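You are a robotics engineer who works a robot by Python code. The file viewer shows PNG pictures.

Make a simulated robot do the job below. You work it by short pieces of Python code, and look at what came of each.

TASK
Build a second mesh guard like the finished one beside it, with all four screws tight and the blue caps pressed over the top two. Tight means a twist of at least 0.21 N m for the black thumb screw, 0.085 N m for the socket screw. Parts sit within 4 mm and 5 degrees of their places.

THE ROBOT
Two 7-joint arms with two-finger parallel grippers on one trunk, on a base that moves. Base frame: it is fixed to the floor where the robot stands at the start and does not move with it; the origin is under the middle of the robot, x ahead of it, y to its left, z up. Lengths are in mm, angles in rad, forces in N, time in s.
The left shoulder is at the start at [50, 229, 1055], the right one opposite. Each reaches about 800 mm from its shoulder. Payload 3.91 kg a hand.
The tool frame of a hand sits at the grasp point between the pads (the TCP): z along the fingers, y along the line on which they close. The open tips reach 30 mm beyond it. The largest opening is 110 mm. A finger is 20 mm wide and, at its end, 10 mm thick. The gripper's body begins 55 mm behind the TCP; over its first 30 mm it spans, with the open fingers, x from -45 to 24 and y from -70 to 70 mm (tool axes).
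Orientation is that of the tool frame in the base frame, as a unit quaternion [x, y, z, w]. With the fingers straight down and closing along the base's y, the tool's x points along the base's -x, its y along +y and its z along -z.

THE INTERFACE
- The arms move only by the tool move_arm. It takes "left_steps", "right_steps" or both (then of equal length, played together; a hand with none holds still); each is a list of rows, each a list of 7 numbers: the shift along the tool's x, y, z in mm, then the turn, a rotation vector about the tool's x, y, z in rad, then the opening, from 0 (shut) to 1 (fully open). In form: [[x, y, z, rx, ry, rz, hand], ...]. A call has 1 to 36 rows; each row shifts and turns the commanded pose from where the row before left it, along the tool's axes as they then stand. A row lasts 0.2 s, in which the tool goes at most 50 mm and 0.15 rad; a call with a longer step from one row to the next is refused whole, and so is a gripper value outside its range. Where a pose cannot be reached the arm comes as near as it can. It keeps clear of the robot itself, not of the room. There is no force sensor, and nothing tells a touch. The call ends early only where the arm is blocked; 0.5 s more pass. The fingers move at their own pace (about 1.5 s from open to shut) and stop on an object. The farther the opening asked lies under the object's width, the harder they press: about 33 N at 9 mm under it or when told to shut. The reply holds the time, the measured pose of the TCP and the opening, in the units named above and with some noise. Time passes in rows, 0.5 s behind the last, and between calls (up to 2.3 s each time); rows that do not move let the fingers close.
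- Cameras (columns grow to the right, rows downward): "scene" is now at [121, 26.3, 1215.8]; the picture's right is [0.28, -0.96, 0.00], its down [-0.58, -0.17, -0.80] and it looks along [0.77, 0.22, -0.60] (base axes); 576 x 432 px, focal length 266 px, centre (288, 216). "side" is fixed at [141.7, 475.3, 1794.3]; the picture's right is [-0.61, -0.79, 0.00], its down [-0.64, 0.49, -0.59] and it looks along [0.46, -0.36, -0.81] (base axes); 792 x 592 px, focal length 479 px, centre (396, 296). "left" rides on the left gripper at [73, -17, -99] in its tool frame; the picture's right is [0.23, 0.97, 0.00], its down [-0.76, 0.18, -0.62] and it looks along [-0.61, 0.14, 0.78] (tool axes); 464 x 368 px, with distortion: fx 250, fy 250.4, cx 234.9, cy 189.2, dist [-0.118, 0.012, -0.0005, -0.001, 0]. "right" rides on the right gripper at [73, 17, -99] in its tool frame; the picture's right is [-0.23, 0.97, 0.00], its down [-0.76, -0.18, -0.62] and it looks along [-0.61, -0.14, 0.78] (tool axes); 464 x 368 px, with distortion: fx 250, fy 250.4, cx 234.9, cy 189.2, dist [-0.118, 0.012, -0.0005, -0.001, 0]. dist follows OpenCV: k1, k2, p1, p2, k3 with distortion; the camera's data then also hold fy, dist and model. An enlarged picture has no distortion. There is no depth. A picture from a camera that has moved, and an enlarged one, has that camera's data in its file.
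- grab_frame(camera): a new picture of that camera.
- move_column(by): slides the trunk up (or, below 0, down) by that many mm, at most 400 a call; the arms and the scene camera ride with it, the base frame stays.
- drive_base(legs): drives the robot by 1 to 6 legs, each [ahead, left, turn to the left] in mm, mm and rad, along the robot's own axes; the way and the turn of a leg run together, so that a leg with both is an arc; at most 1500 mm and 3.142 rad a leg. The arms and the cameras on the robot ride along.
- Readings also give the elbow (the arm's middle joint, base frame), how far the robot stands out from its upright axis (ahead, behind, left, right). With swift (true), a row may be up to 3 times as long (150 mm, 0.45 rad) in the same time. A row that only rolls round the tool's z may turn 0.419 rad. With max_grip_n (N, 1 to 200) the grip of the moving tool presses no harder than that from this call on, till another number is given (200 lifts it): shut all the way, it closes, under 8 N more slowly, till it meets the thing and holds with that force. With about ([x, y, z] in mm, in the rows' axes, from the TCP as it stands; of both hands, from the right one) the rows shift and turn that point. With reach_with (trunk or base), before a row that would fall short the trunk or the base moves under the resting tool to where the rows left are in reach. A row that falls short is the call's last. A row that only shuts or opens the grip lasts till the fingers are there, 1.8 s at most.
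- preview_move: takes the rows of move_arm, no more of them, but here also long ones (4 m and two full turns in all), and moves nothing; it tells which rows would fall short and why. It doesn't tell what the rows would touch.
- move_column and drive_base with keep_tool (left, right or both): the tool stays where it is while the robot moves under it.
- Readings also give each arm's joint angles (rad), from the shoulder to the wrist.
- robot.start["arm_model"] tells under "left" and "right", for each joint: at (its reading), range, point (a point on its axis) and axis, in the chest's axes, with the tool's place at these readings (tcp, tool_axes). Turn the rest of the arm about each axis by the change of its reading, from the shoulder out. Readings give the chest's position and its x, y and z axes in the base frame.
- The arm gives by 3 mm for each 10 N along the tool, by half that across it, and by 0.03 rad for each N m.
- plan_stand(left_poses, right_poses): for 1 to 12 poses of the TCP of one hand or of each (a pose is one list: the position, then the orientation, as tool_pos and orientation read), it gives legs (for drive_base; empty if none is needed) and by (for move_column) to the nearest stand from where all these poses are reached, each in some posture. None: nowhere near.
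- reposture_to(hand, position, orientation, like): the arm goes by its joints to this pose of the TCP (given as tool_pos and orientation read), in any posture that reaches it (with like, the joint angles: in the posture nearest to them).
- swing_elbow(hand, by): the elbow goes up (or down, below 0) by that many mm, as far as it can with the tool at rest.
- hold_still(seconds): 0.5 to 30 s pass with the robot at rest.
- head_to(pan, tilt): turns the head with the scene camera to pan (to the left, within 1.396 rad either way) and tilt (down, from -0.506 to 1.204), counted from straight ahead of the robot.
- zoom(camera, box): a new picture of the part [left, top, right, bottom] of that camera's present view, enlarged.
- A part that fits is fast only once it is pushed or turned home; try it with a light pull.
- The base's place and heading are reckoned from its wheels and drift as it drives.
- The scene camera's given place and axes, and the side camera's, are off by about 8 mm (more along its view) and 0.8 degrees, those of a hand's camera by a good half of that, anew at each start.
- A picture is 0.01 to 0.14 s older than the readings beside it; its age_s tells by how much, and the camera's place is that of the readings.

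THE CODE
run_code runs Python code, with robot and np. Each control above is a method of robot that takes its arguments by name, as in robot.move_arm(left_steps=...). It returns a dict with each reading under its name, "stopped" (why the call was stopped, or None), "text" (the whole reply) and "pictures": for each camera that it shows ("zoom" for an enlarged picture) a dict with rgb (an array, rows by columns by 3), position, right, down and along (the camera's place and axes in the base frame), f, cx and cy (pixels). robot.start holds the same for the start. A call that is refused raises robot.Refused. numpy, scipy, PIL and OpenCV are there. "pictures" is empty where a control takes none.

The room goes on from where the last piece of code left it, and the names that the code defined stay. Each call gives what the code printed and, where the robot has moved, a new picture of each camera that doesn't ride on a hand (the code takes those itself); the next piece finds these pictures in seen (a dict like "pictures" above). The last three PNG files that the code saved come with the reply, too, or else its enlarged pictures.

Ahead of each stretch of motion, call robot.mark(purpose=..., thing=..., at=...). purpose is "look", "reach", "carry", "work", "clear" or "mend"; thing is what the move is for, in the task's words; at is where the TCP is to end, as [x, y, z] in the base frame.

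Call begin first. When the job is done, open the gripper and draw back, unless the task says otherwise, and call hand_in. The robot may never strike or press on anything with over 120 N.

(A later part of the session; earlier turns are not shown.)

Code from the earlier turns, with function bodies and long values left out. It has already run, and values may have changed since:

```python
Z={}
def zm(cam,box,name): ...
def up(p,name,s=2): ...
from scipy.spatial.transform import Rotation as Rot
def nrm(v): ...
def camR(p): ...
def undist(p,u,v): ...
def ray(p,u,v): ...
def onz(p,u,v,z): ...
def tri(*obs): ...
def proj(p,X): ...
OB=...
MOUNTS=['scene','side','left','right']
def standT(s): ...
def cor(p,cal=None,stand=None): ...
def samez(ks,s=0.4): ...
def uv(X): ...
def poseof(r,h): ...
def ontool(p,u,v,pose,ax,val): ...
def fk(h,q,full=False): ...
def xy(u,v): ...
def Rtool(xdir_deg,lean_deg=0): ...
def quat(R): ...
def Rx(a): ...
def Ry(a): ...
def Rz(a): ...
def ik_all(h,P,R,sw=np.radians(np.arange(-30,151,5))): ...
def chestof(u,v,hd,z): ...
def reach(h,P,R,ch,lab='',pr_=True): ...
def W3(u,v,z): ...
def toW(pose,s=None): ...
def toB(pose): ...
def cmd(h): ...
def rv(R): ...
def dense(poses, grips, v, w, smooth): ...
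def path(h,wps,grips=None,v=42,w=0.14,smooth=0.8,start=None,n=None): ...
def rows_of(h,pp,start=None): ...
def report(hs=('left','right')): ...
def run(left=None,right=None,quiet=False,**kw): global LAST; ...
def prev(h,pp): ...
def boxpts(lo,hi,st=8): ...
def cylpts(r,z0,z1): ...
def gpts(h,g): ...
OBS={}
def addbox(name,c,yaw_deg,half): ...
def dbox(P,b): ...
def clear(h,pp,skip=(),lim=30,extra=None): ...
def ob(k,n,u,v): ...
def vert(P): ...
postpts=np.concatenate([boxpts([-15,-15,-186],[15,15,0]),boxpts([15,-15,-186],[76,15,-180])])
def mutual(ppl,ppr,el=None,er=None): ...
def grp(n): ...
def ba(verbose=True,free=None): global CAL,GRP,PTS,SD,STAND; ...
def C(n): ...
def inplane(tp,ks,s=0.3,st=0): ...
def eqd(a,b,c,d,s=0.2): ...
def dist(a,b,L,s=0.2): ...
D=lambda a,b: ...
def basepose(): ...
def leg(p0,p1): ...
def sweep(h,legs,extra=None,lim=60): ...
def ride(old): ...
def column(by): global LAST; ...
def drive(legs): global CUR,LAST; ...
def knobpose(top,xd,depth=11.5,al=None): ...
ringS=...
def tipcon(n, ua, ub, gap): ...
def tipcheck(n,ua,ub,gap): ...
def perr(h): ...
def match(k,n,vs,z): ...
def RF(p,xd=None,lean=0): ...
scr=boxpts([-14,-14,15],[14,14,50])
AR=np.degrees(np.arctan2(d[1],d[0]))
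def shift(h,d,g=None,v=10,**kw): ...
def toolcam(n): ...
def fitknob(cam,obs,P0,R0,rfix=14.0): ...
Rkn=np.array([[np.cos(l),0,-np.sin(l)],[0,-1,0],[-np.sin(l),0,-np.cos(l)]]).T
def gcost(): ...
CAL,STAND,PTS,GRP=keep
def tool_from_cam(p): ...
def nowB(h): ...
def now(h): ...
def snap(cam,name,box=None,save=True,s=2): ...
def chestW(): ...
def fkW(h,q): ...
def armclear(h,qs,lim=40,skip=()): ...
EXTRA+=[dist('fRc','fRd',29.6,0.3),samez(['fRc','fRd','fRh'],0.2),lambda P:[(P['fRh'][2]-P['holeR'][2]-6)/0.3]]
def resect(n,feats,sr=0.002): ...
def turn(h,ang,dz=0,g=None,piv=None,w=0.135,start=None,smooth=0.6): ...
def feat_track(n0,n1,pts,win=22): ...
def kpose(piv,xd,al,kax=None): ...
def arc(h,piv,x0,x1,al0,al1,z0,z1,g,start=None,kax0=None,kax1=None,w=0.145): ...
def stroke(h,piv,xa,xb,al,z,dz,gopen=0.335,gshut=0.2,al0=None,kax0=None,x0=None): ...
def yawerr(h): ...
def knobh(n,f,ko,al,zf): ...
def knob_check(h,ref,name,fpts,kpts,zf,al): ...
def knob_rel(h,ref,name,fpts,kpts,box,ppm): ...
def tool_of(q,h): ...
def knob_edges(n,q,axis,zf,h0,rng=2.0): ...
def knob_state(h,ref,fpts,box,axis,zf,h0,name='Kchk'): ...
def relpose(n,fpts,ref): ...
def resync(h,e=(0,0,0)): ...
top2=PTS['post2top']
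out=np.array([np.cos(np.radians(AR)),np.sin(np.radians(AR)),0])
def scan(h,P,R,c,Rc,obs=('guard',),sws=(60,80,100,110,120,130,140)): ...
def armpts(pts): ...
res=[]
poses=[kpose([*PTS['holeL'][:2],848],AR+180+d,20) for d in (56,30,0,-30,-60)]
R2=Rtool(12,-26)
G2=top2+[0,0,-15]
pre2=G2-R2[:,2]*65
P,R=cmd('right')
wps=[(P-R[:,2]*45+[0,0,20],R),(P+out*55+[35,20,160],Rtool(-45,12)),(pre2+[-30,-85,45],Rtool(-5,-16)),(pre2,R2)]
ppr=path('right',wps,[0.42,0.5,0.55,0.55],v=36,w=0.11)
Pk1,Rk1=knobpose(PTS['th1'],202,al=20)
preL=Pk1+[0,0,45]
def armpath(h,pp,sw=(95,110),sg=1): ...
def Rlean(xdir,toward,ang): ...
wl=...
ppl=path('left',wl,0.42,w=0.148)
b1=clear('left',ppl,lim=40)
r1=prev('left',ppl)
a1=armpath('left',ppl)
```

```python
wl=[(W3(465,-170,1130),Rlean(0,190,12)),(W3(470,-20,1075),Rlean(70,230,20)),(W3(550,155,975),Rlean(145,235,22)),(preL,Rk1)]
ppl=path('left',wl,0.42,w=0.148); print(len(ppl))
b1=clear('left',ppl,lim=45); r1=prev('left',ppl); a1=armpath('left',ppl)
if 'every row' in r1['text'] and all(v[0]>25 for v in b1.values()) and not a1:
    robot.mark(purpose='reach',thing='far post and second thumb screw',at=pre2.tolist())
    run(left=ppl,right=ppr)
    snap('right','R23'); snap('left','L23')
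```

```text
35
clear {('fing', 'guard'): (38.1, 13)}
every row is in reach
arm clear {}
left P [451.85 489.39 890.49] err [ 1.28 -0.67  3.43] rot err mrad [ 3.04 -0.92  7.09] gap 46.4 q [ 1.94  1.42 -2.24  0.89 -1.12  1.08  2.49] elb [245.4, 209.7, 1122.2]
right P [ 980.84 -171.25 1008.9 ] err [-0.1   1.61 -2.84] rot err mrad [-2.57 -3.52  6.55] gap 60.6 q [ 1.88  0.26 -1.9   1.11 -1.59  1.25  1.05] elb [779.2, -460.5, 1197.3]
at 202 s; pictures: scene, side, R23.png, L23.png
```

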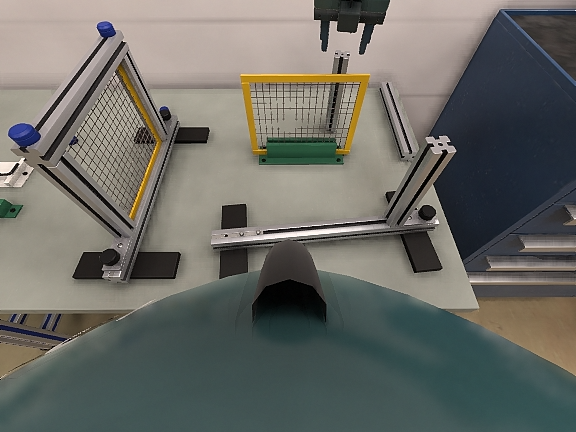

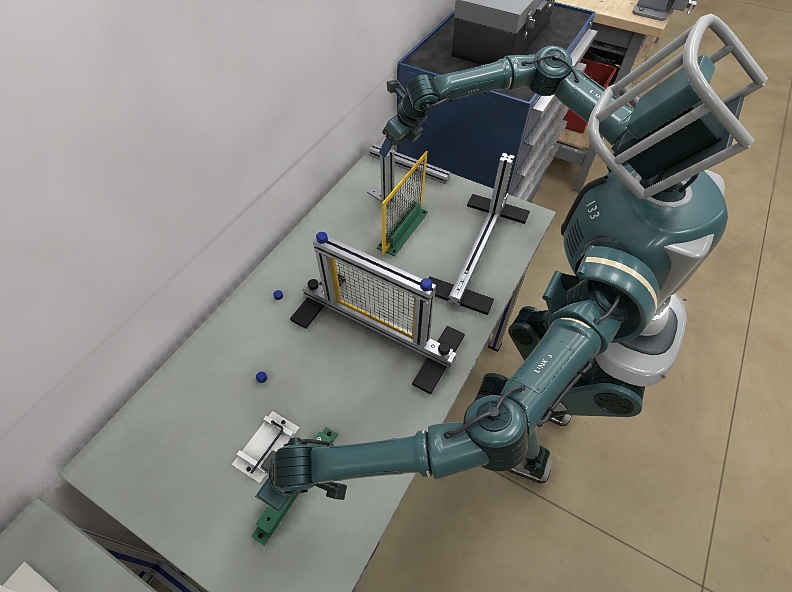

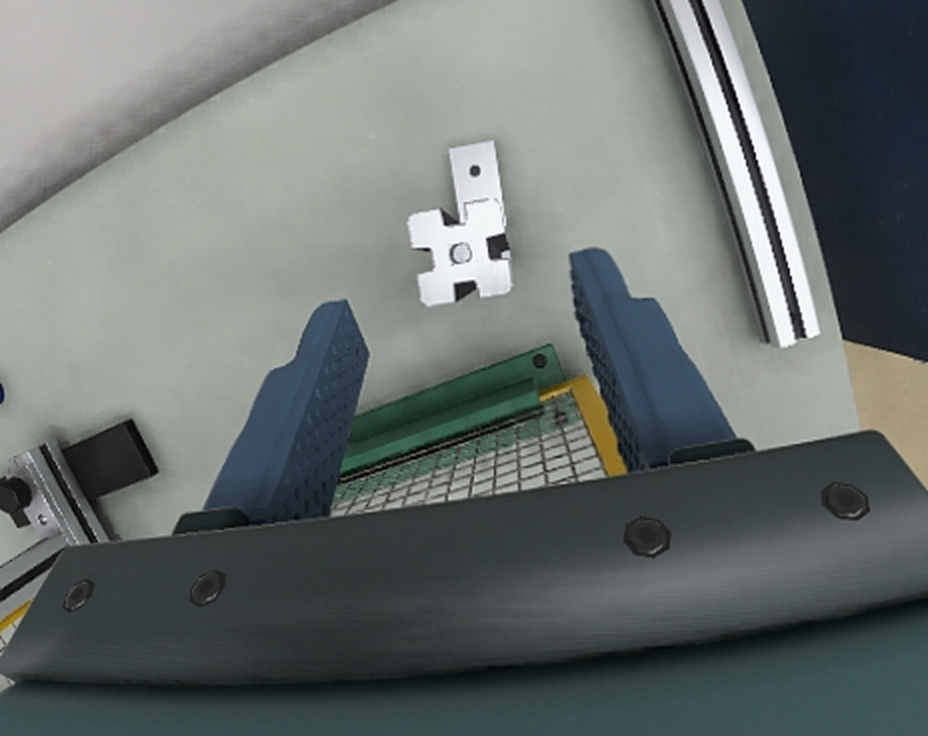

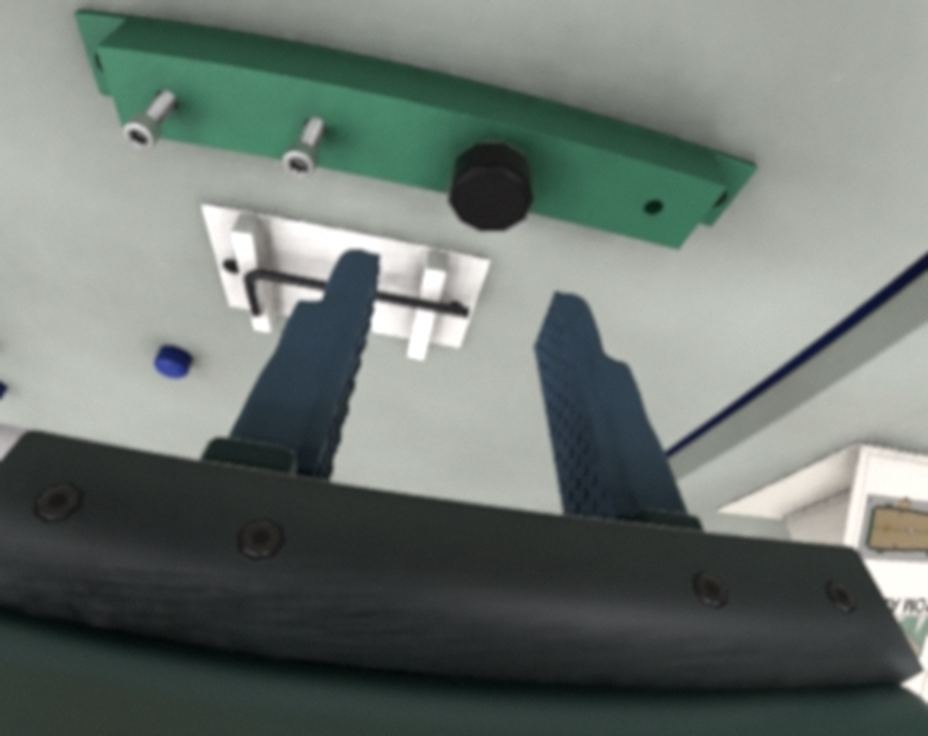

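```python
snap('right','R23a',[175,62,295,162]); snap('right','R23b',[340,110,440,190]); snap('right','R23c',[225,160,325,240])
```

```text
at 202 s; pictures: R23a.png, R23b.png, R23c.png
```

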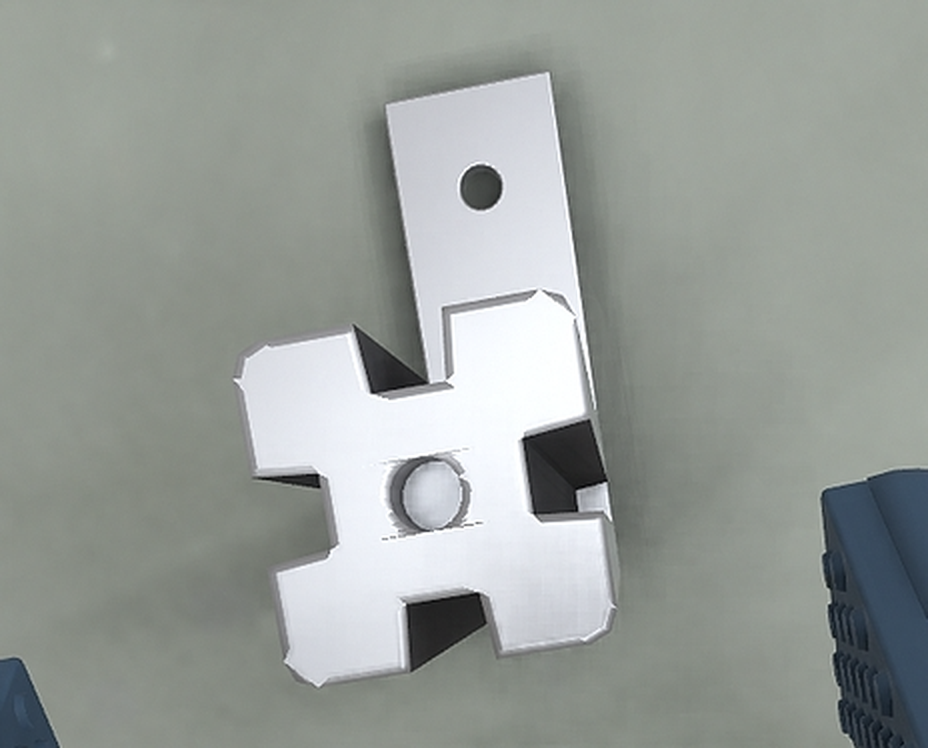

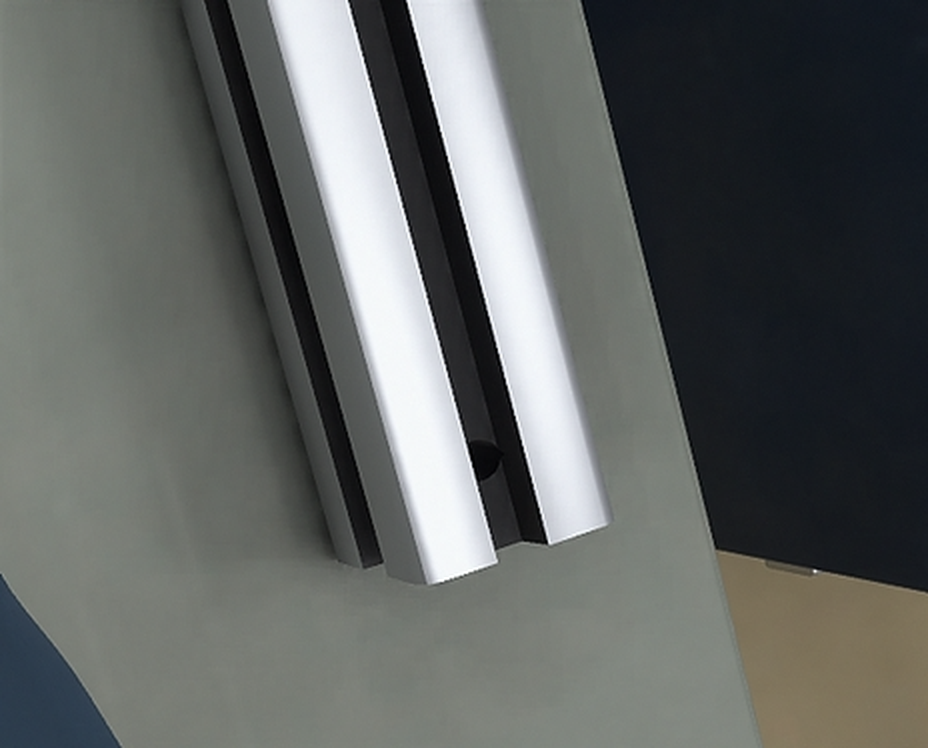

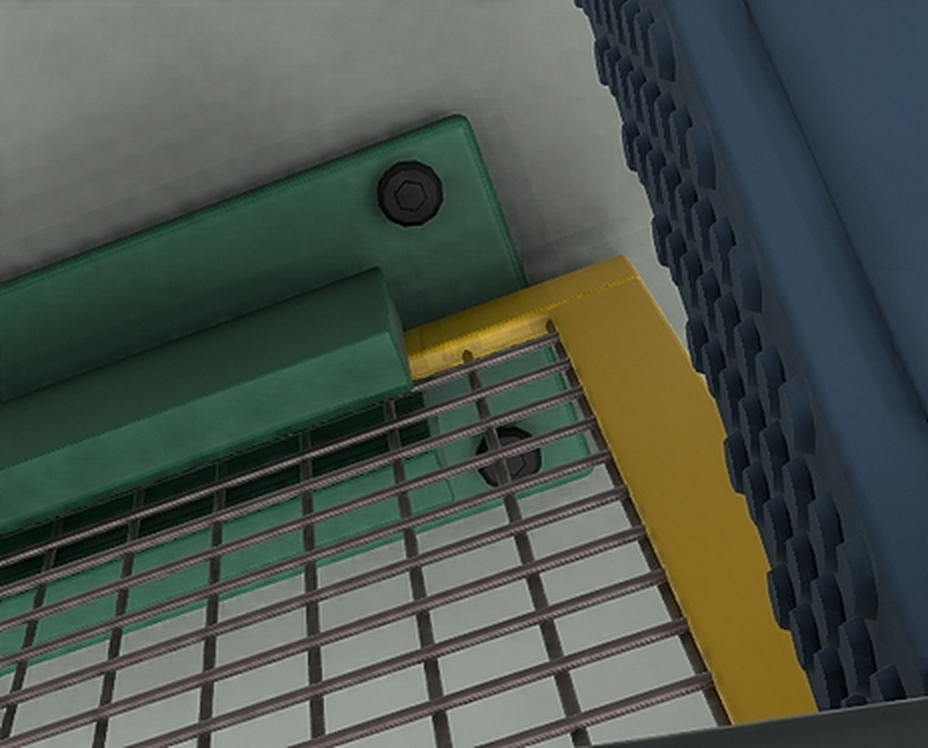

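```python
snap('left','L23a',[180,55,300,155]); snap('left','L23b',[40,10,180,120]); snap('scene','C23',[400,115,496,235])
```

```text
at 202 s; pictures: L23a.png, L23b.png, C23.png
```

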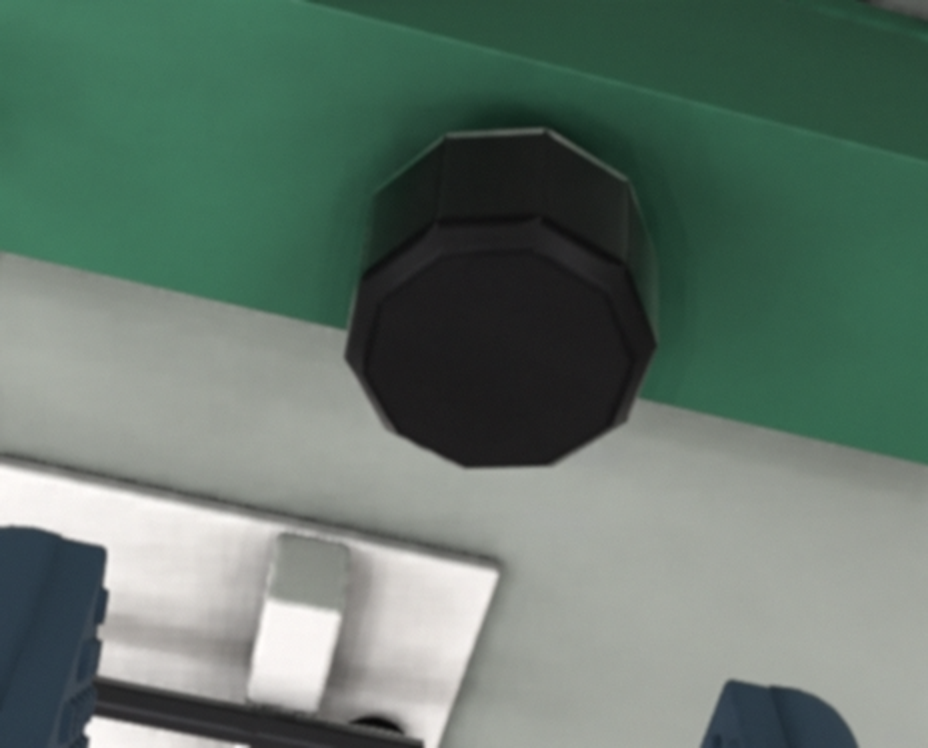

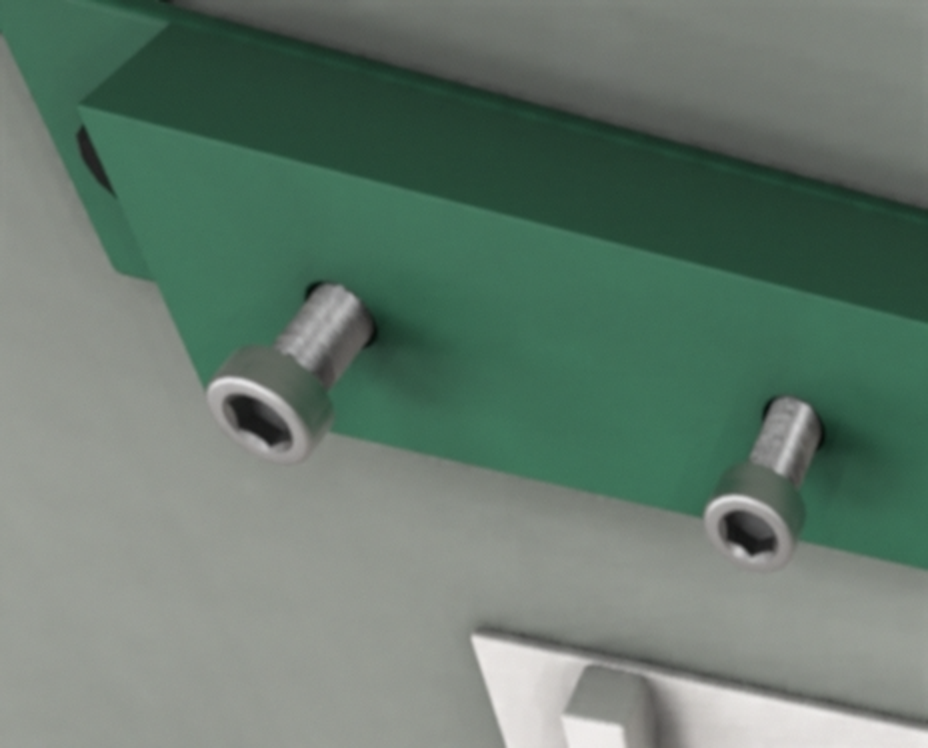

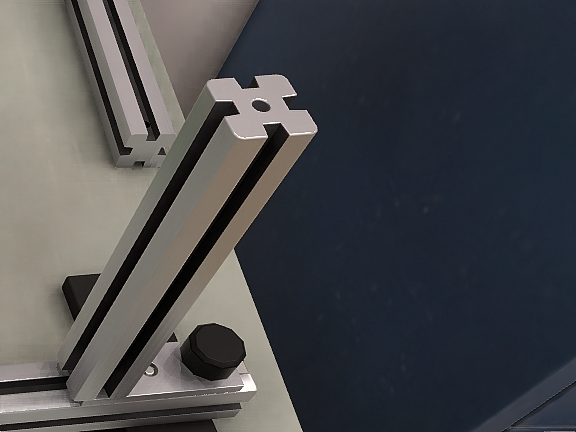

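```python
GS=np.array([.7,.7,.7,.0016,.0016,.0016])
def ba(verbose=True):
    global CAL,STAND,PTS,GRP,SD
    from scipy.sparse import lil_matrix
    names=[k for k,o in OB.items() if len(o)>1]; ni={k:i for i,k in enumerate(names)}
    sts=[s for s in STAND if s!=0]
    X0=[PTS[k] if k in PTS else tri(*[(cor(Z[a]),u,v) for a,u,v in OB[k]])[0] for k in names]
    byp={}
    for i,k in enumerate(names):
        for a,u,v in OB[k]: byp.setdefault(a,[]).append((i,u,v))
    byp={a:np.array(l) for a,l in byp.items()}
    pics=[a for a in byp if Z[a]['mount']!='side']
    gl=sorted(set(grp(a) for a in pics),key=str); gi={a:gl.index(grp(a)) for a in pics}
    o1=24+3*len(sts); o2=o1+6*len(gl); S0_=np.array([STAND[s] for s in sts])
    x0=np.concatenate([CAL[m] for m in MOUNTS]+[STAND[s] for s in sts]+[GRP.get(g,np.zeros(6)) for g in gl]+X0)
    def unp(x):
        cal={m:x[6*i:6*i+6] for i,m in enumerate(MOUNTS)}
        st={0:np.zeros(3)}; st.update({s:x[24+3*i:27+3*i] for i,s in enumerate(sts)})
        return cal,st,x[o1:o2].reshape(-1,6),x[o2:].reshape(-1,3)
    def res(x,rep=False):
        cal,st,G,P=unp(x); r=[]; lab=[]
        for a,l in byp.items():
            m=Z[a]['mount']; q=cor(Z[a],{m:cal[m]+(G[gi[a]] if a in gi else 0)},st)
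            sig=np.hypot(0.8,Z[a]['f']*0.0005)
            e=(proj(q,P[l[:,0].astype(int)])-l[:,1:])/sig; r.append(e.ravel())
            if rep: lab+=[(a,names[int(i)],ee*sig,round(float(np.linalg.norm(ee)),1)) for i,ee in zip(l[:,0],e)]
        if rep: return lab
        for m in MOUNTS:
            s=1 if m in('scene','side') else 0.55
            r.append(cal[m]/(s*np.array([4.5,4.5,8,.008,.008,.008])))
        for s,s0 in zip(sts,S0_): r.append((st[s]-s0)/np.array([20,20,0.03]))
        r.append((G/GS).ravel())
        Pd=dict(zip(names,P))
        for f in EXTRA: r.append(np.atleast_1d(f(Pd)))
        return np.concatenate(r)
    from scipy.optimize._numdiff import approx_derivative, group_columns
    r0=res(x0); S=lil_matrix((len(r0),len(x0)),dtype=int); k=0
    for a,l in byp.items():
        m=MOUNTS.index(Z[a]['mount'])
        for i in l[:,0].astype(int):
            S[k:k+2,6*m:6*m+6]=1; S[k:k+2,o2+3*i:o2+3*i+3]=1
            if a in gi:
                S[k:k+2,o1+6*gi[a]:o1+6*gi[a]+6]=1
                if Z[a]['stand']!=0: j=24+3*sts.index(Z[a]['stand']); S[k:k+2,j:j+3]=1
            k+=2
    nobs=k
    for j in range(o2): S[k+j,j]=1
    k+=o2
    class Spy(dict):
        def __getitem__(s,key): s.used.add(key); return dict.__getitem__(s,key)
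    for f in EXTRA:
        sp=Spy(zip(names,unp(x0)[3])); sp.used=set(); n=len(np.atleast_1d(f(sp)))
        for key in sp.used: S[k:k+n,o2+3*ni[key]:o2+3*ni[key]+3]=1
        k+=n
    S=S.tocsc(); gc=group_columns(S); x=x0.copy()
    for it in range(8):
        r=res(x); J=approx_derivative(res,x,method='2-point',abs_step=1e-5,sparsity=(S,gc),f0=r).toarray()
        w=np.ones(len(r)); w[:nobs]=1/np.sqrt(1+(r[:nobs]/2)**2)
        H=J.T@(J*w[:,None]); dx=-np.linalg.solve(H+1e-9*np.eye(len(x)),J.T@(w*r)); x+=dx
        if np.abs(dx[o2:]).max()<0.02: break
    CAL,STAND,G,P=unp(x); PTS=dict(zip(names,P)); GRP=dict(zip(gl,G))
    sd=np.sqrt(np.diag(np.linalg.inv(H+1e-9*np.eye(len(x))))); SD=dict(zip(names,sd[o2:].reshape(-1,3)))
    lab=res(x,True)
    if verbose:
        for i,m in enumerate(MOUNTS): print(m,CAL[m][:3],np.degrees(CAL[m][3:]))
        for s in sts: print('stand',s,STAND[s][:2],round(np.degrees(STAND[s][2]),2))
    print('rms %.2f'%np.sqrt(np.mean([l[3]**2 for l in lab])),[(l[0],l[1],l[3]) for l in sorted(lab,key=lambda l:-l[3])[:4]])
# constraints in a tool frame now use the picture's own corrected pose through the camera ray only
def tipray(n,ua,ub,gap):
    def f(Pd):
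        return [0.0]
    return f
def true_tool(n): return tool_of(C(n),Z[n]['mount'])
ob('post2top','R23a',428,495); ob('p2hole','R23a',481,187); ob('p2c1','R23a',386,104); ob('p2c1','d4',134,368); ob('p2c2','R23a',549,72); ob('p2c2','d4',170,340)
ob('boltP2','R23c',508,458); ob('trA','R23b',497,562); ob('trA','C10d',325,360); ob('trB','R23b',548,544); ob('trB','C10d',340,360); ob('trH','R23b',480,460); ob('trH','C10d',325,348)
EXTRA+=[samez(['p2hole','p2c1','p2c2','post1hole'],0.3),eqd('p2hole','post2top','post1hole','post1top',0.4),samez(['trA','trB'],0.2)]
ob('sock1','L23b',255,420); ob('sock2','L23b',748,531); ob('wC','L23a',499,568); ob('wB','L23b',472,634); ob('th1','L23a',497,355)
match('th1','L23a',[(438,219),(539,218),(623,266),(657,346),(344,355),(361,277)],PTS['th1'][2]-2)
for k in list(OB):
    if k.startswith('th1v') and len(OB[k])==1: ob(k,'S5a',*ringS['th1'][int(k[4:])])
ba()
for k in ['post2top','p2hole','p2c1','p2c2','trA','trB','trH','th1','sock1','sock2','holeL','holeR']: print(k,PTS[k],uv(PTS[k]),SD[k])
for n,k in(('R23a','post2top'),('L23a','th1')):
    P,R=true_tool(n); print(n,'G',GRP[grp(n)]*[1,1,1,1e3,1e3,1e3],'in tool',R.T@(PTS[k]-P),'true-cmd',P-cmd(Z[n]['mount'])[0])
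print(np.degrees(np.arctan2(*(PTS['p2c1']-PTS['p2c2'])[1::-1]))-90,np.degrees(np.arctan2(*(PTS['p2hole']-PTS['post2top'])[1::-1])))
c=C('R23a'); e=[onz(c,u/2,v/2,PTS['post2top'][2]) for u,v in[(240,395),(286,660),(586,410),(613,600)]]; print([np.degrees(np.arctan2(*(e[i]-e[i+1])[1::-1])) for i in(0,2)])
tipcheck('L23a',(105,549),(729,681),46.4); tipcheck('R23a',(19,659),(822,493),60.6)
```

```text
scene [ 1.56 -7.7   0.74] [-0.27 -0.12  0.22]
side [ 4.31 -4.96 -2.23] [-0.36  0.07 -0.13]
left [ 0.84 -0.17  7.7 ] [-0.35  0.24  0.14]
right [ 1.25 -0.18  4.86] [-0.02  0.37 -0.12]
stand 1 [-4.15 -5.01] -0.4
stand 2 [-6.17 -0.95] -0.25
rms 0.75 [('l1', 'cap1', 2.4), ('d6', 'cap2', 2.2), ('L11a', 'pinR2', 2.2), ('C5d', 'cap1', 2.1)]
post2top [1009.46 -167.34  966.83] [ 867.63 -542.42] [0.96 0.94 0.94]
p2hole [1066.24 -156.74  786.58] [ 924.13 -554.45] [0.98 1.   1.12]
p2c1 [1079.94 -139.58  786.53] [ 943.37 -543.88] [1.01 1.02 1.12]
p2c2 [1085.1  -168.22  786.49] [ 937.13 -572.3 ] [1.02 1.03 1.13]
trA [ 963.99 -364.92  810.79] [ 749.73 -707.36] [1.14 0.99 1.18]
trB [ 967.02 -372.07  810.78] [ 749.77 -715.12] [1.15 1.   1.18]
trH [ 979.4  -363.42  804.94] [ 764.53 -711.89] [1.15 1.03 1.26]
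th1 [457.54 494.42 823.29] [612.41 280.62] [0.51 0.56 0.98]
sock1 [498.96 392.33 825.8 ] [611.42 170.45] [0.48 0.51 0.94]
sock2 [479.81 438.68 825.55] [611.55 220.61] [0.49 0.52 0.95]
holeL [611.78 -90.54 822.86] [ 530.01 -318.69] [0.62 0.51 0.92]
holeR [ 785.93 -411.43  822.71] [ 567.47 -681.86] [0.93 0.8  0.89]
R23a G [ 0.17 -0.52 -0.61  0.61  1.5  -0.43] in tool [ 5.77  0.45 50.2 ] true-cmd [ 0.62  1.23 -2.42]
L23a G [-0.45 -0.74  0.01  0.18 -1.51  0.85] in tool [16.86  4.24 64.76] true-cmd [ 1.34 -1.44  2.83]
10.20312562076677 10.580752914292642
[np.float64(9.624395989455476), np.float64(10.0557111227863)]
L23a gap/2 23.2 [array([  8.77, -25.38,  29.5 ]), array([ 8.66, 23.17, 29.5 ])]
R23a gap/2 30.3 [array([  9.3 , -31.44,  29.5 ]), array([ 9.22, 32.16, 29.5 ])]
at 202 s; pictures: none, as the robot has not moved
```

```python
YB={'left':-1.1,'right':0.35}   # tool y at which the middle between the pads appears
def cmd_for(h,n,P,R):
    # command that puts the true tool at P,R, using the offset seen in picture n
    Pt,Rt=true_tool(n); Pc,Rc=CMDAT[n]; return P-(Pt-Pc)-YB[h]*R[:,1], Rot.from_rotvec(-0.7*rv(Rt@Rc.T)).as_matrix()@R
CMDAT={'R23a':cmd('right'),'L23a':cmd('left')}
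R2=Rtool(10.2,-26); G2=PTS['post2top']+[0,0,-15]
tr=cmd_for('right','R23a',G2,R2)
Pk1,Rk1=knobpose(PTS['th1'],202,depth=12,al=20); tl=cmd_for('left','L23a',Pk1,Rk1)
robot.mark(purpose='reach',thing='far post and second thumb screw',at=G2.tolist())
ppr=path('right',[tr],0.45,v=22); P,R=cmd('left'); ppl=path('left',[(tl[0]+[0,0,25],tl[1]),tl],0.37,n=len(ppr)+1)
run(left=ppl,right=ppr)
snap('right','R24a',[180,60,290,150]); snap('right','R24b',[160,125,310,245]); snap('left','L24a',[170,85,305,195])
```

```text
left P [450.5  494.17 839.53] err [2.03 0.25 2.88] rot err mrad [ 5.85 -2.77 -0.57] gap 40.5 q [ 1.71  1.36 -2.24  0.79 -0.9   0.96  2.35] elb [264.7, 214.1, 1111.6]
right P [1007.72 -166.56  952.37] err [-1.05  1.67 -1.87] rot err mrad [-7.66 -6.45  9.67] gap 50.4 q [ 1.75  0.2  -1.92  0.96 -1.63  1.17  1.02] elb [780.8, -435.9, 1160.8]
at 204 s; pictures: scene, side, R24a.png, R24b.png, L24a.png
```

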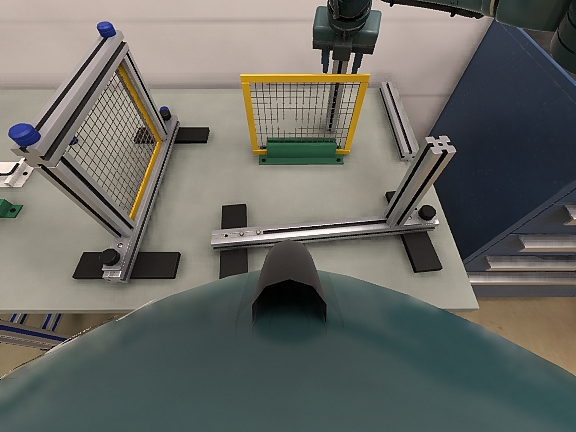

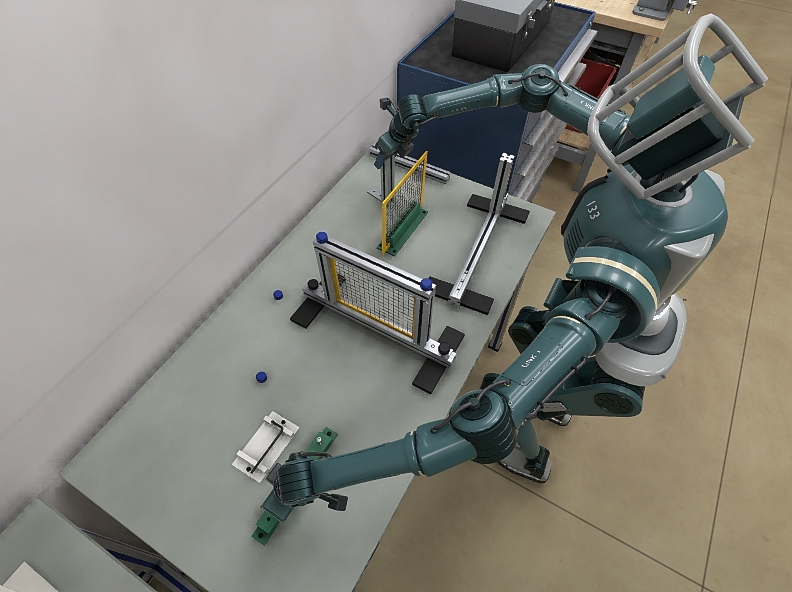

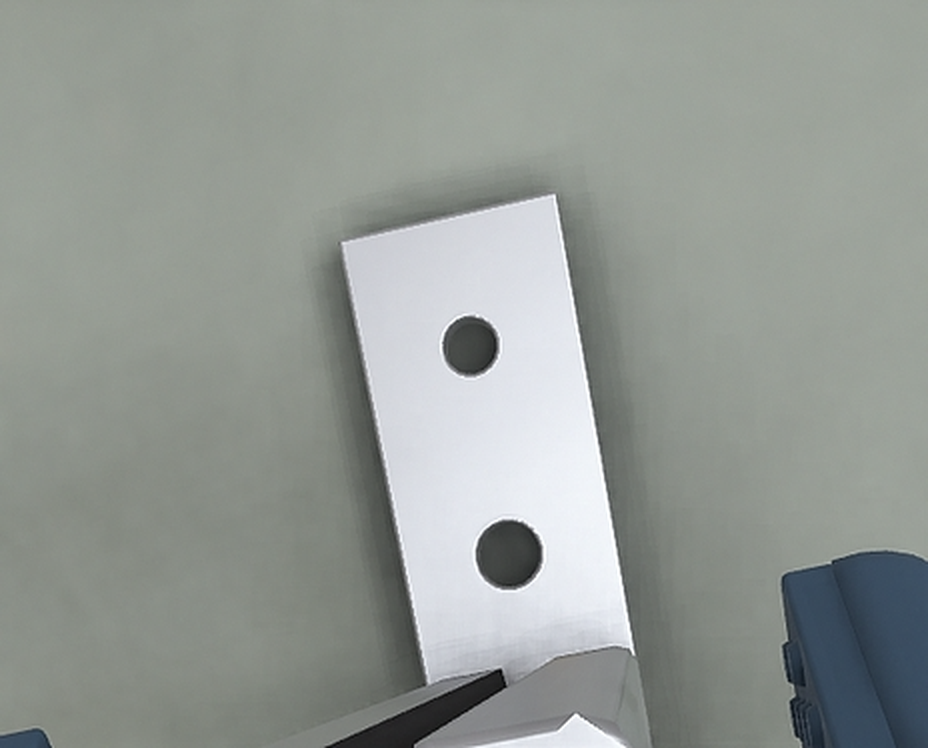

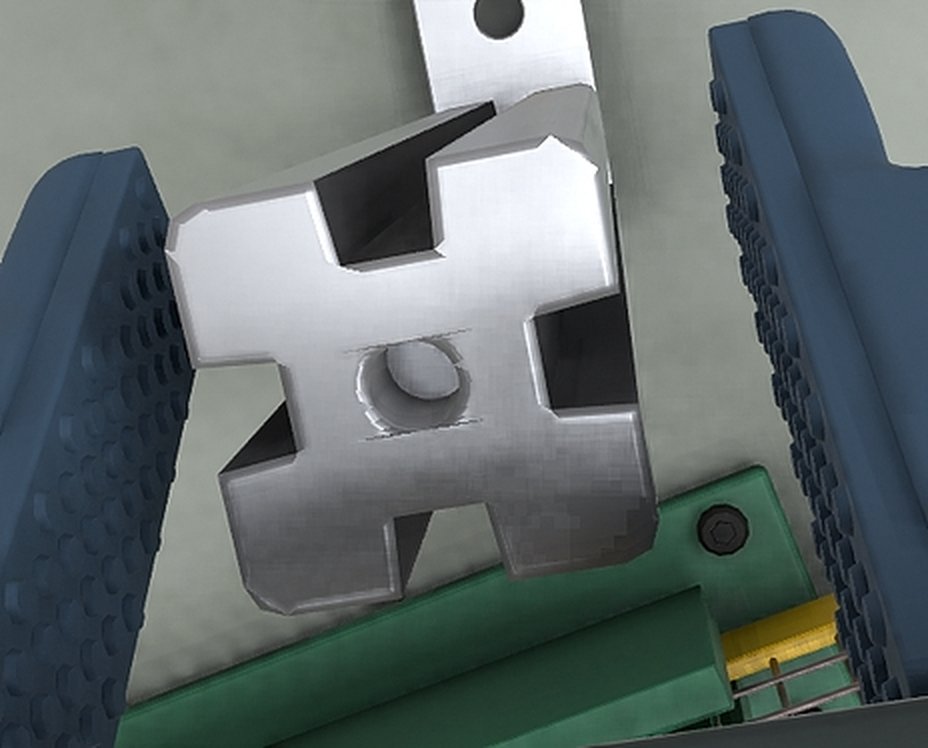

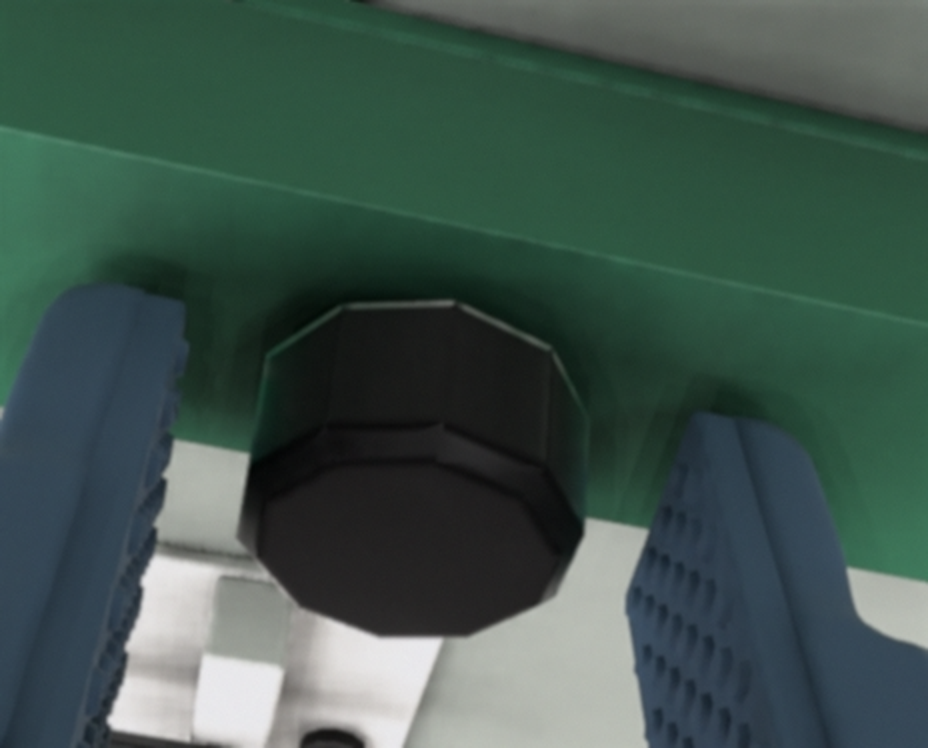

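```python
ob('post2top','R24b',413,386); ob('p2hole','R24a',470.5,346); ob('p2c1','R24a',340,242); ob('p2c2','R24a',556,194)
match('th1','L24a',[(327,426),(443,424),(543,466),(585,531),(237,535),(251,468)],PTS['th1'][2]-2)
ba(False)
for n,k in(('R24b','post2top'),('R24a','p2hole'),('L24a','th1')):
    P,R=true_tool(n); print(n,'in tool',R.T@(PTS[k]-P),'vertical in tool',(R.T@[0,0,1]).round(4))
kp,kr,dm,e=fitknob(toolcam('L24a'),[(0,0,443,424),(0,1,327,426),(0,-1,543,466),(0,-2,585,531),(0,2,251,468),(0,3,237,535),(1,0,455,301),(1,1,343,306),(1,2,267,354),(1,-1,552,347),(2,5,378,636),(2,6,467,636)],np.array([-2,0,20.]),Rkn); print(kp,e)
tipcheck('L24a',(184,303),(695,412),40.5); tipcheck('R24b',(137,147),(709,29),50.4)
```

```text
rms 0.75 [('l1', 'cap1', 2.3), ('L11a', 'pinR2', 2.3), ('d6', 'cap2', 2.2), ('C5d', 'cap1', 2.1)]
R24b in tool [  7.76   0.41 -13.13] vertical in tool [ 0.44  0.01 -0.9 ]
R24a in tool [-19.83  -0.6  174.18] vertical in tool [ 0.44  0.01 -0.9 ]
L24a in tool [-1.69 -1.32 17.24] vertical in tool [-0.34  0.   -0.94]
[-2.02 -1.06 18.48] 1.2340772884984403
L24a gap/2 20.25 [array([  8.96, -22.25,  29.5 ]), array([ 8.81, 20.5 , 29.5 ])]
R24b gap/2 25.2 [array([  8.87, -26.09,  29.5 ]), array([ 8.75, 26.99, 29.5 ])]
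at 204 s; pictures: none, as the robot has not moved
```

```python
run(left=[(*cmd('left'),0.0)],right=[(*cmd('right'),0.0)])
snap('right','R25a',[180,60,290,150]); snap('left','L25a',[170,85,305,195],save=False)
P,R=true_tool('R24a'); Rp=Rz(np.radians(10.2)); held2=((postpts@Rp.T+PTS['post2top'])-P)@R
OBS.pop('post2')
H2a=R.T@(PTS['p2hole']-P); H2a[1]=YB['right']; vz=R.T@[0,0,1]; al2=np.degrees(np.arctan2(vz[0],-vz[2])); print(al2)
d=PTS['holeR']-PTS['holeL']; AR=np.degrees(np.arctan2(d[1],d[0]))
Rt=Rtool(AR+180,-al2); Pt=PTS['holeL']+[0,0,6]-Rt@H2a; pre=Pt+[0,0,17]
Pc,Rc=cmd('right')
wr=[(Pc+[0,0,60],Rc),(Pc+[-15,0,225],Rc),(W3(700,-465,1190),Rtool(55,-26)),(W3(575,-395,1150),Rtool(100,-26)),(pre+[0,0,35],Rt),(pre,Rt)]
ppr=path('right',wr,0.0,v=[25,42,42,42,35,15]); print(len(ppr))
b2=clear('right',ppr[3:],lim=40,extra=held2); r2=prev('right',ppr); armpath('right',ppr)
Pl,Rl=cmd('left'); Pe,Re=RF([215,545,1000],172,20)
ppl=path('left',[(Pl+[0,0,45],Rl),(Pl*0.7+Pe*0.3+[0,0,60],Rl),(Pe,Re)],0.0,v=[14,30,30]); print(len(ppl))
b1=clear('left',ppl[4:],lim=40,extra=scr); r1=prev('left',ppl); armpath('left',ppl); mutual(ppl,ppr,scr,held2)
```

```text
left P [450.57 493.73 839.63] err [1.94 0.13 2.97] rot err mrad [ 5.54 -2.91 -0.56] gap 26.5 q [ 1.71  1.36 -2.24  0.79 -0.9   0.96  2.35] elb [264.7, 214.1, 1111.6]
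right P [1009.14 -167.83  952.95] err [ 0.27  0.78 -1.29] rot err mrad [ 1.02 -3.54  2.87] gap 29.9 q [ 1.75  0.2  -1.92  0.96 -1.63  1.17  1.03] elb [777.5, -437.6, 1162.6]
26.151333400753717
27
clear {('held', 'panel'): (27.2, 7), ('held', 'baserail'): (9.7, 23)}
every row is in reach
arm clear {}
17
clear {('held', 'sholder'): (20.6, 0)}
every row is in reach
arm clear {}
hands apart 408.5 26
at 204 s; pictures: scene, side, R25a.png
```

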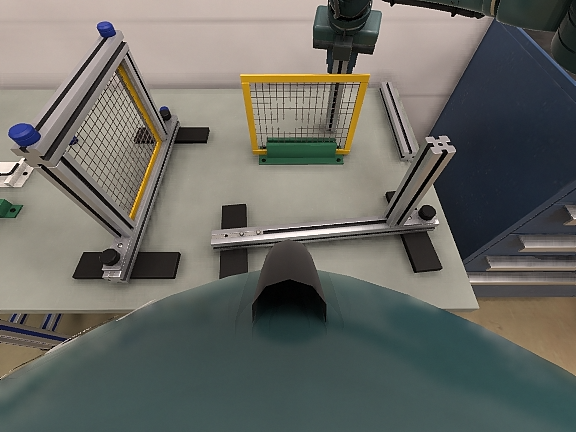

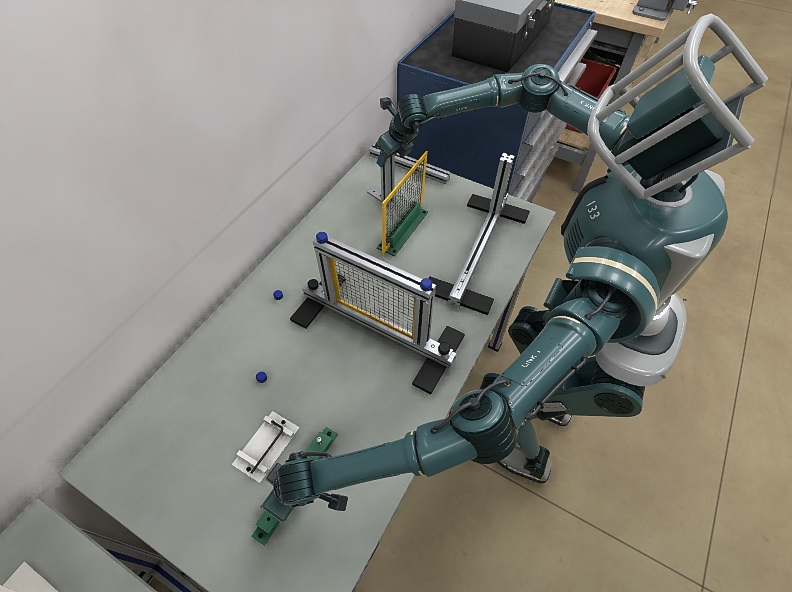

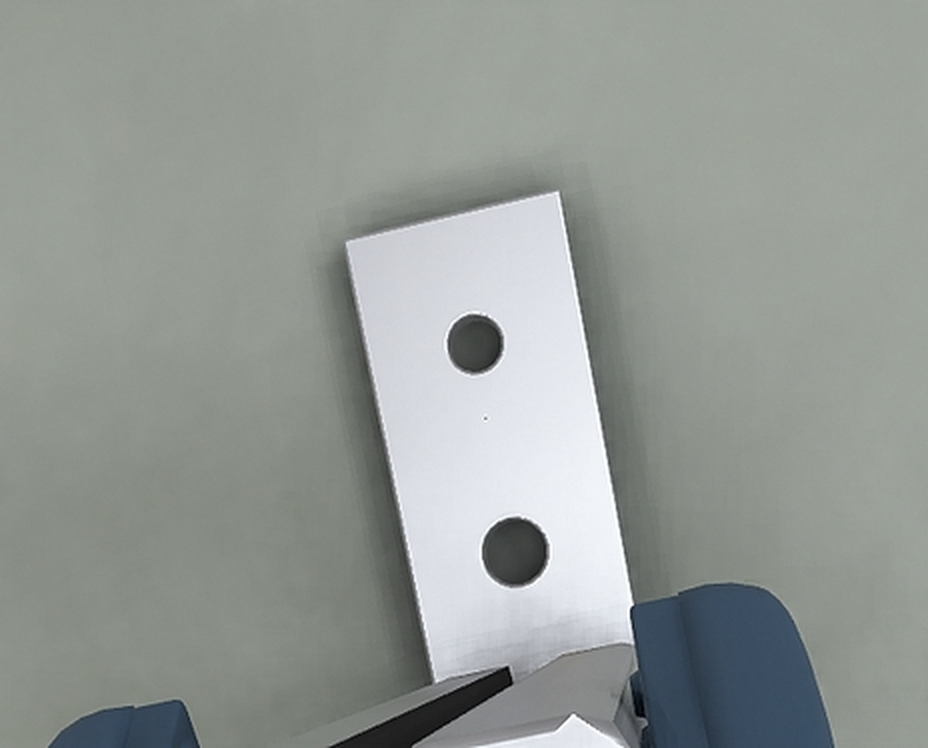

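```python
robot.mark(purpose='carry',thing='far post of the guard',at=pre.tolist())
run(left=ppl,right=ppr)
snap('right','R26a',[195,65,290,145]); snap('scene','C26a',[195,195,291,267]); snap('left','L26a',[170,70,305,195])
```

```text
left P [ 332.74  257.75 1002.74] err [ 1.87 -3.41  2.74] rot err mrad [ 6.56 -3.42  0.43] gap 26.5 q [ 1.94  2.23 -1.47  2.07 -1.48  1.69  2.86] elb [58.4, 82.8, 1046.8]
right P [ 638.15 -143.57 1009.46] err [-1.47 -0.94 -1.7 ] rot err mrad [-4.15 -2.58  1.86] gap 29.9 q [ 1.76  0.39 -1.53  1.98 -1.33  1.15 -0.09] elb [792.2, -497.3, 1165.6]
at 210 s; pictures: scene, side, R26a.png, C26a.png, L26a.png
```

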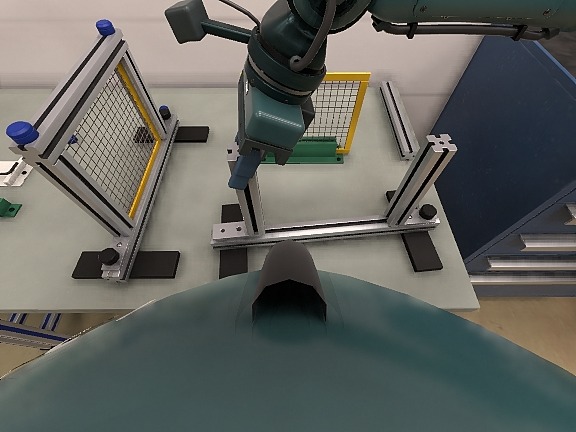

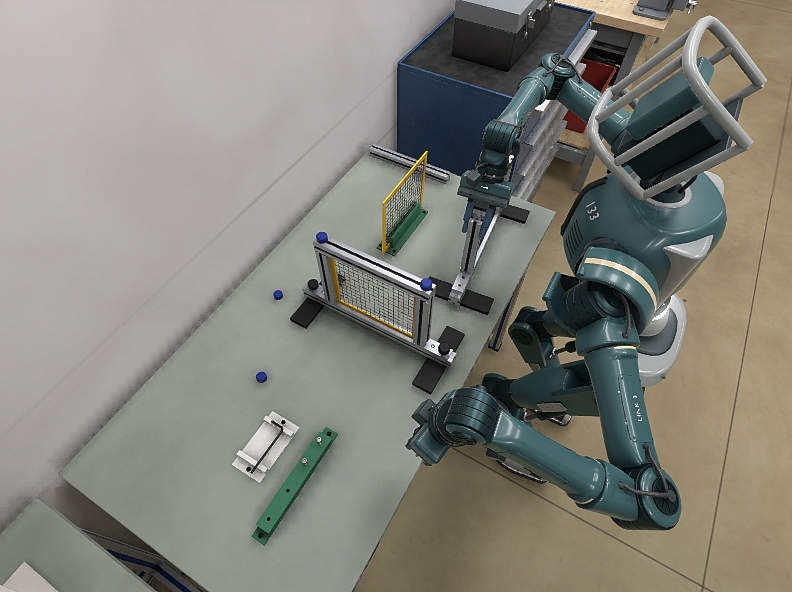

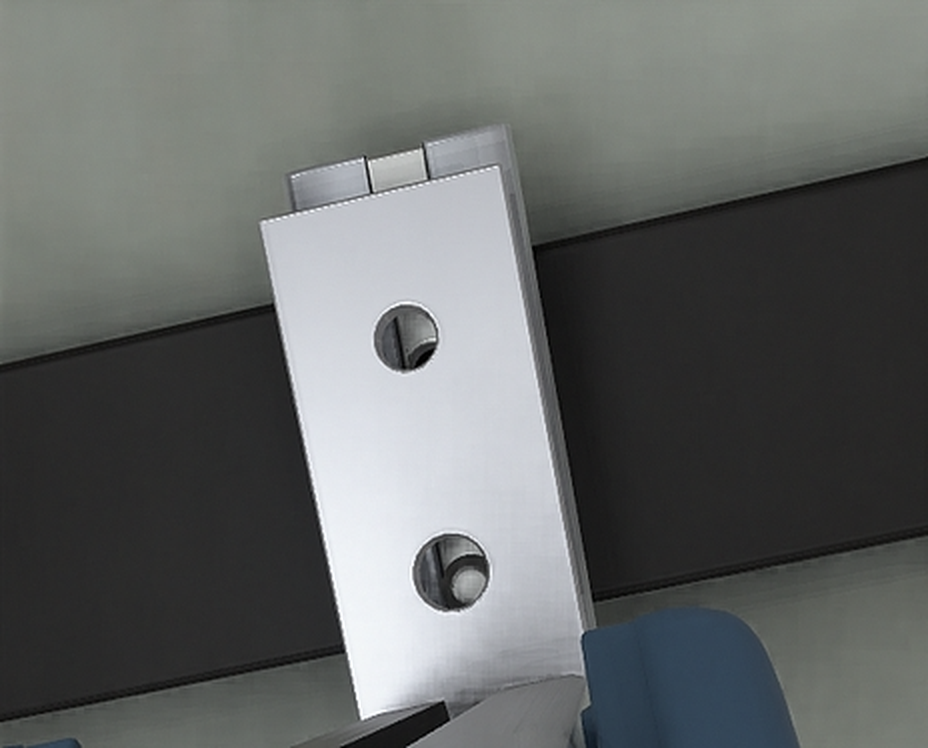

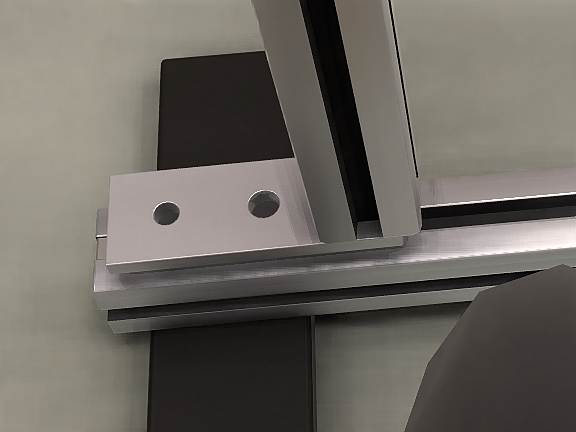

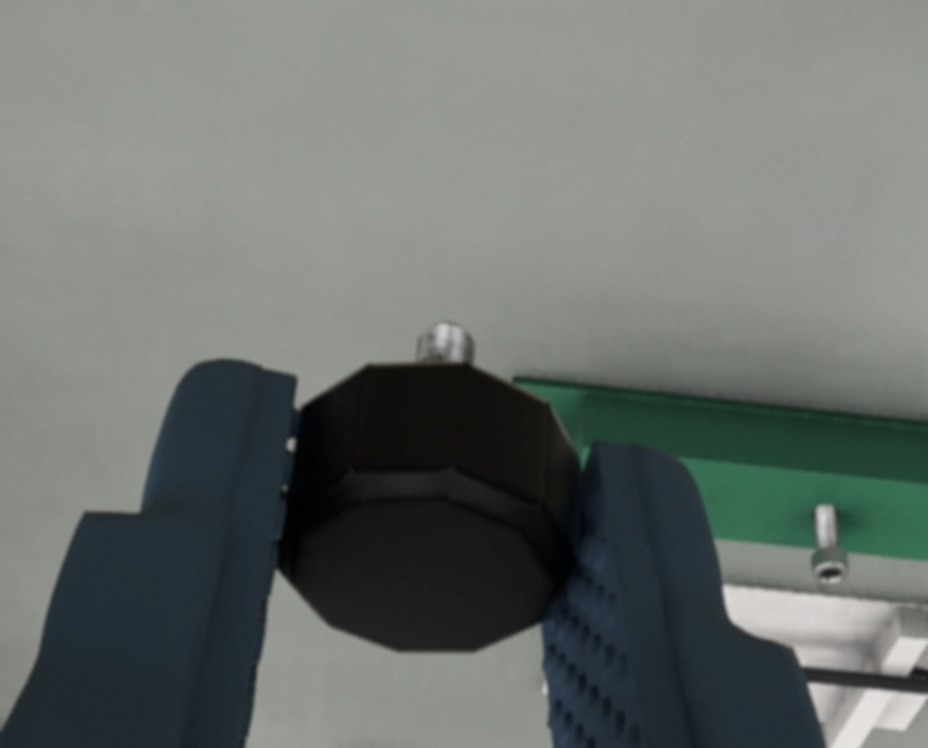

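```python
ob('pinL2','R26a',468,586); ob('nutLa','R26a',367,158); ob('nutLb','R26a',424,148); ob('nutLa','C10a',66,238); ob('nutLb','C10a',67,216); ob('nutLb','C26a',96,238)
ob('h4a','R26a',406.5,337); ob('h4a','C26a',166,213); ob('h4b','R26a',452,571.5); ob('h4b','C26a',264,204); ob('h4c','R26a',260,221); ob('h4c','C26a',106,265); ob('h4d','R26a',499,165); ob('h4d','C26a',110,176)
EXTRA+=[samez(['nutLa','nutLb','holeL'],0.4),dist('h4a','h4b',28,0.15)]
ba(False)
o1=PTS['holeL']-PTS['h4a']; o2=PTS['pinL2']-PTS['h4b']; print(o1,o2)
c=C('R26a'); zf=PTS['h4a'][2]; zr=PTS['holeL'][2]
az=lambda a,b:np.degrees(np.arctan2(*(a-b)[1::-1]))
print('foot yaw',az(onz(c,260/2,221/2,zf),onz(c,358/2,719/2,zf)),az(onz(c,499/2,165/2,zf),onz(c,581/2,630/2,zf)),'feet',az(onz(c,0,365/2,zr-30),onz(c,928/2,157/2,zr-30))+90,az(onz(c,0,718/2,zr-30),onz(c,928/2,533/2,zr-30))+90,'rail',AR+180)
d=(o1+o2)/2; d[2]=o1[2]+6+7.0; print(d)
P0=now('right')[0]; shift('right',d); print('moved',now('right')[0]-P0)
snap('right','R27a',[195,65,290,145]); snap('scene','C27a',[195,195,291,267])
```

```text
rms 0.74 [('l1', 'cap1', 2.3), ('L11a', 'pinR2', 2.2), ('d6', 'cap2', 2.1), ('C5d', 'cap1', 2.0)]
[  2.05  -0.84 -19.79] [  1.71  -0.95 -14.5 ]
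foot yaw 118.18488697590634 118.2811059972294 feet -61.87495403051244 -62.01111115876617 rail 118.46588726064587
[ 1.88 -0.9  -6.79]
right P [ 639.64 -143.12 1001.04] err [-1.61  0.03 -3.33] rot err mrad [-3.51 -3.53  2.63] gap 29.9 q [ 1.75  0.39 -1.54  1.98 -1.34  1.14 -0.09] elb [788.5, -495.8, 1163.1]
moved [ 1.74  0.07 -8.42]
at 211 s; pictures: scene, side, R27a.png, C27a.png
```

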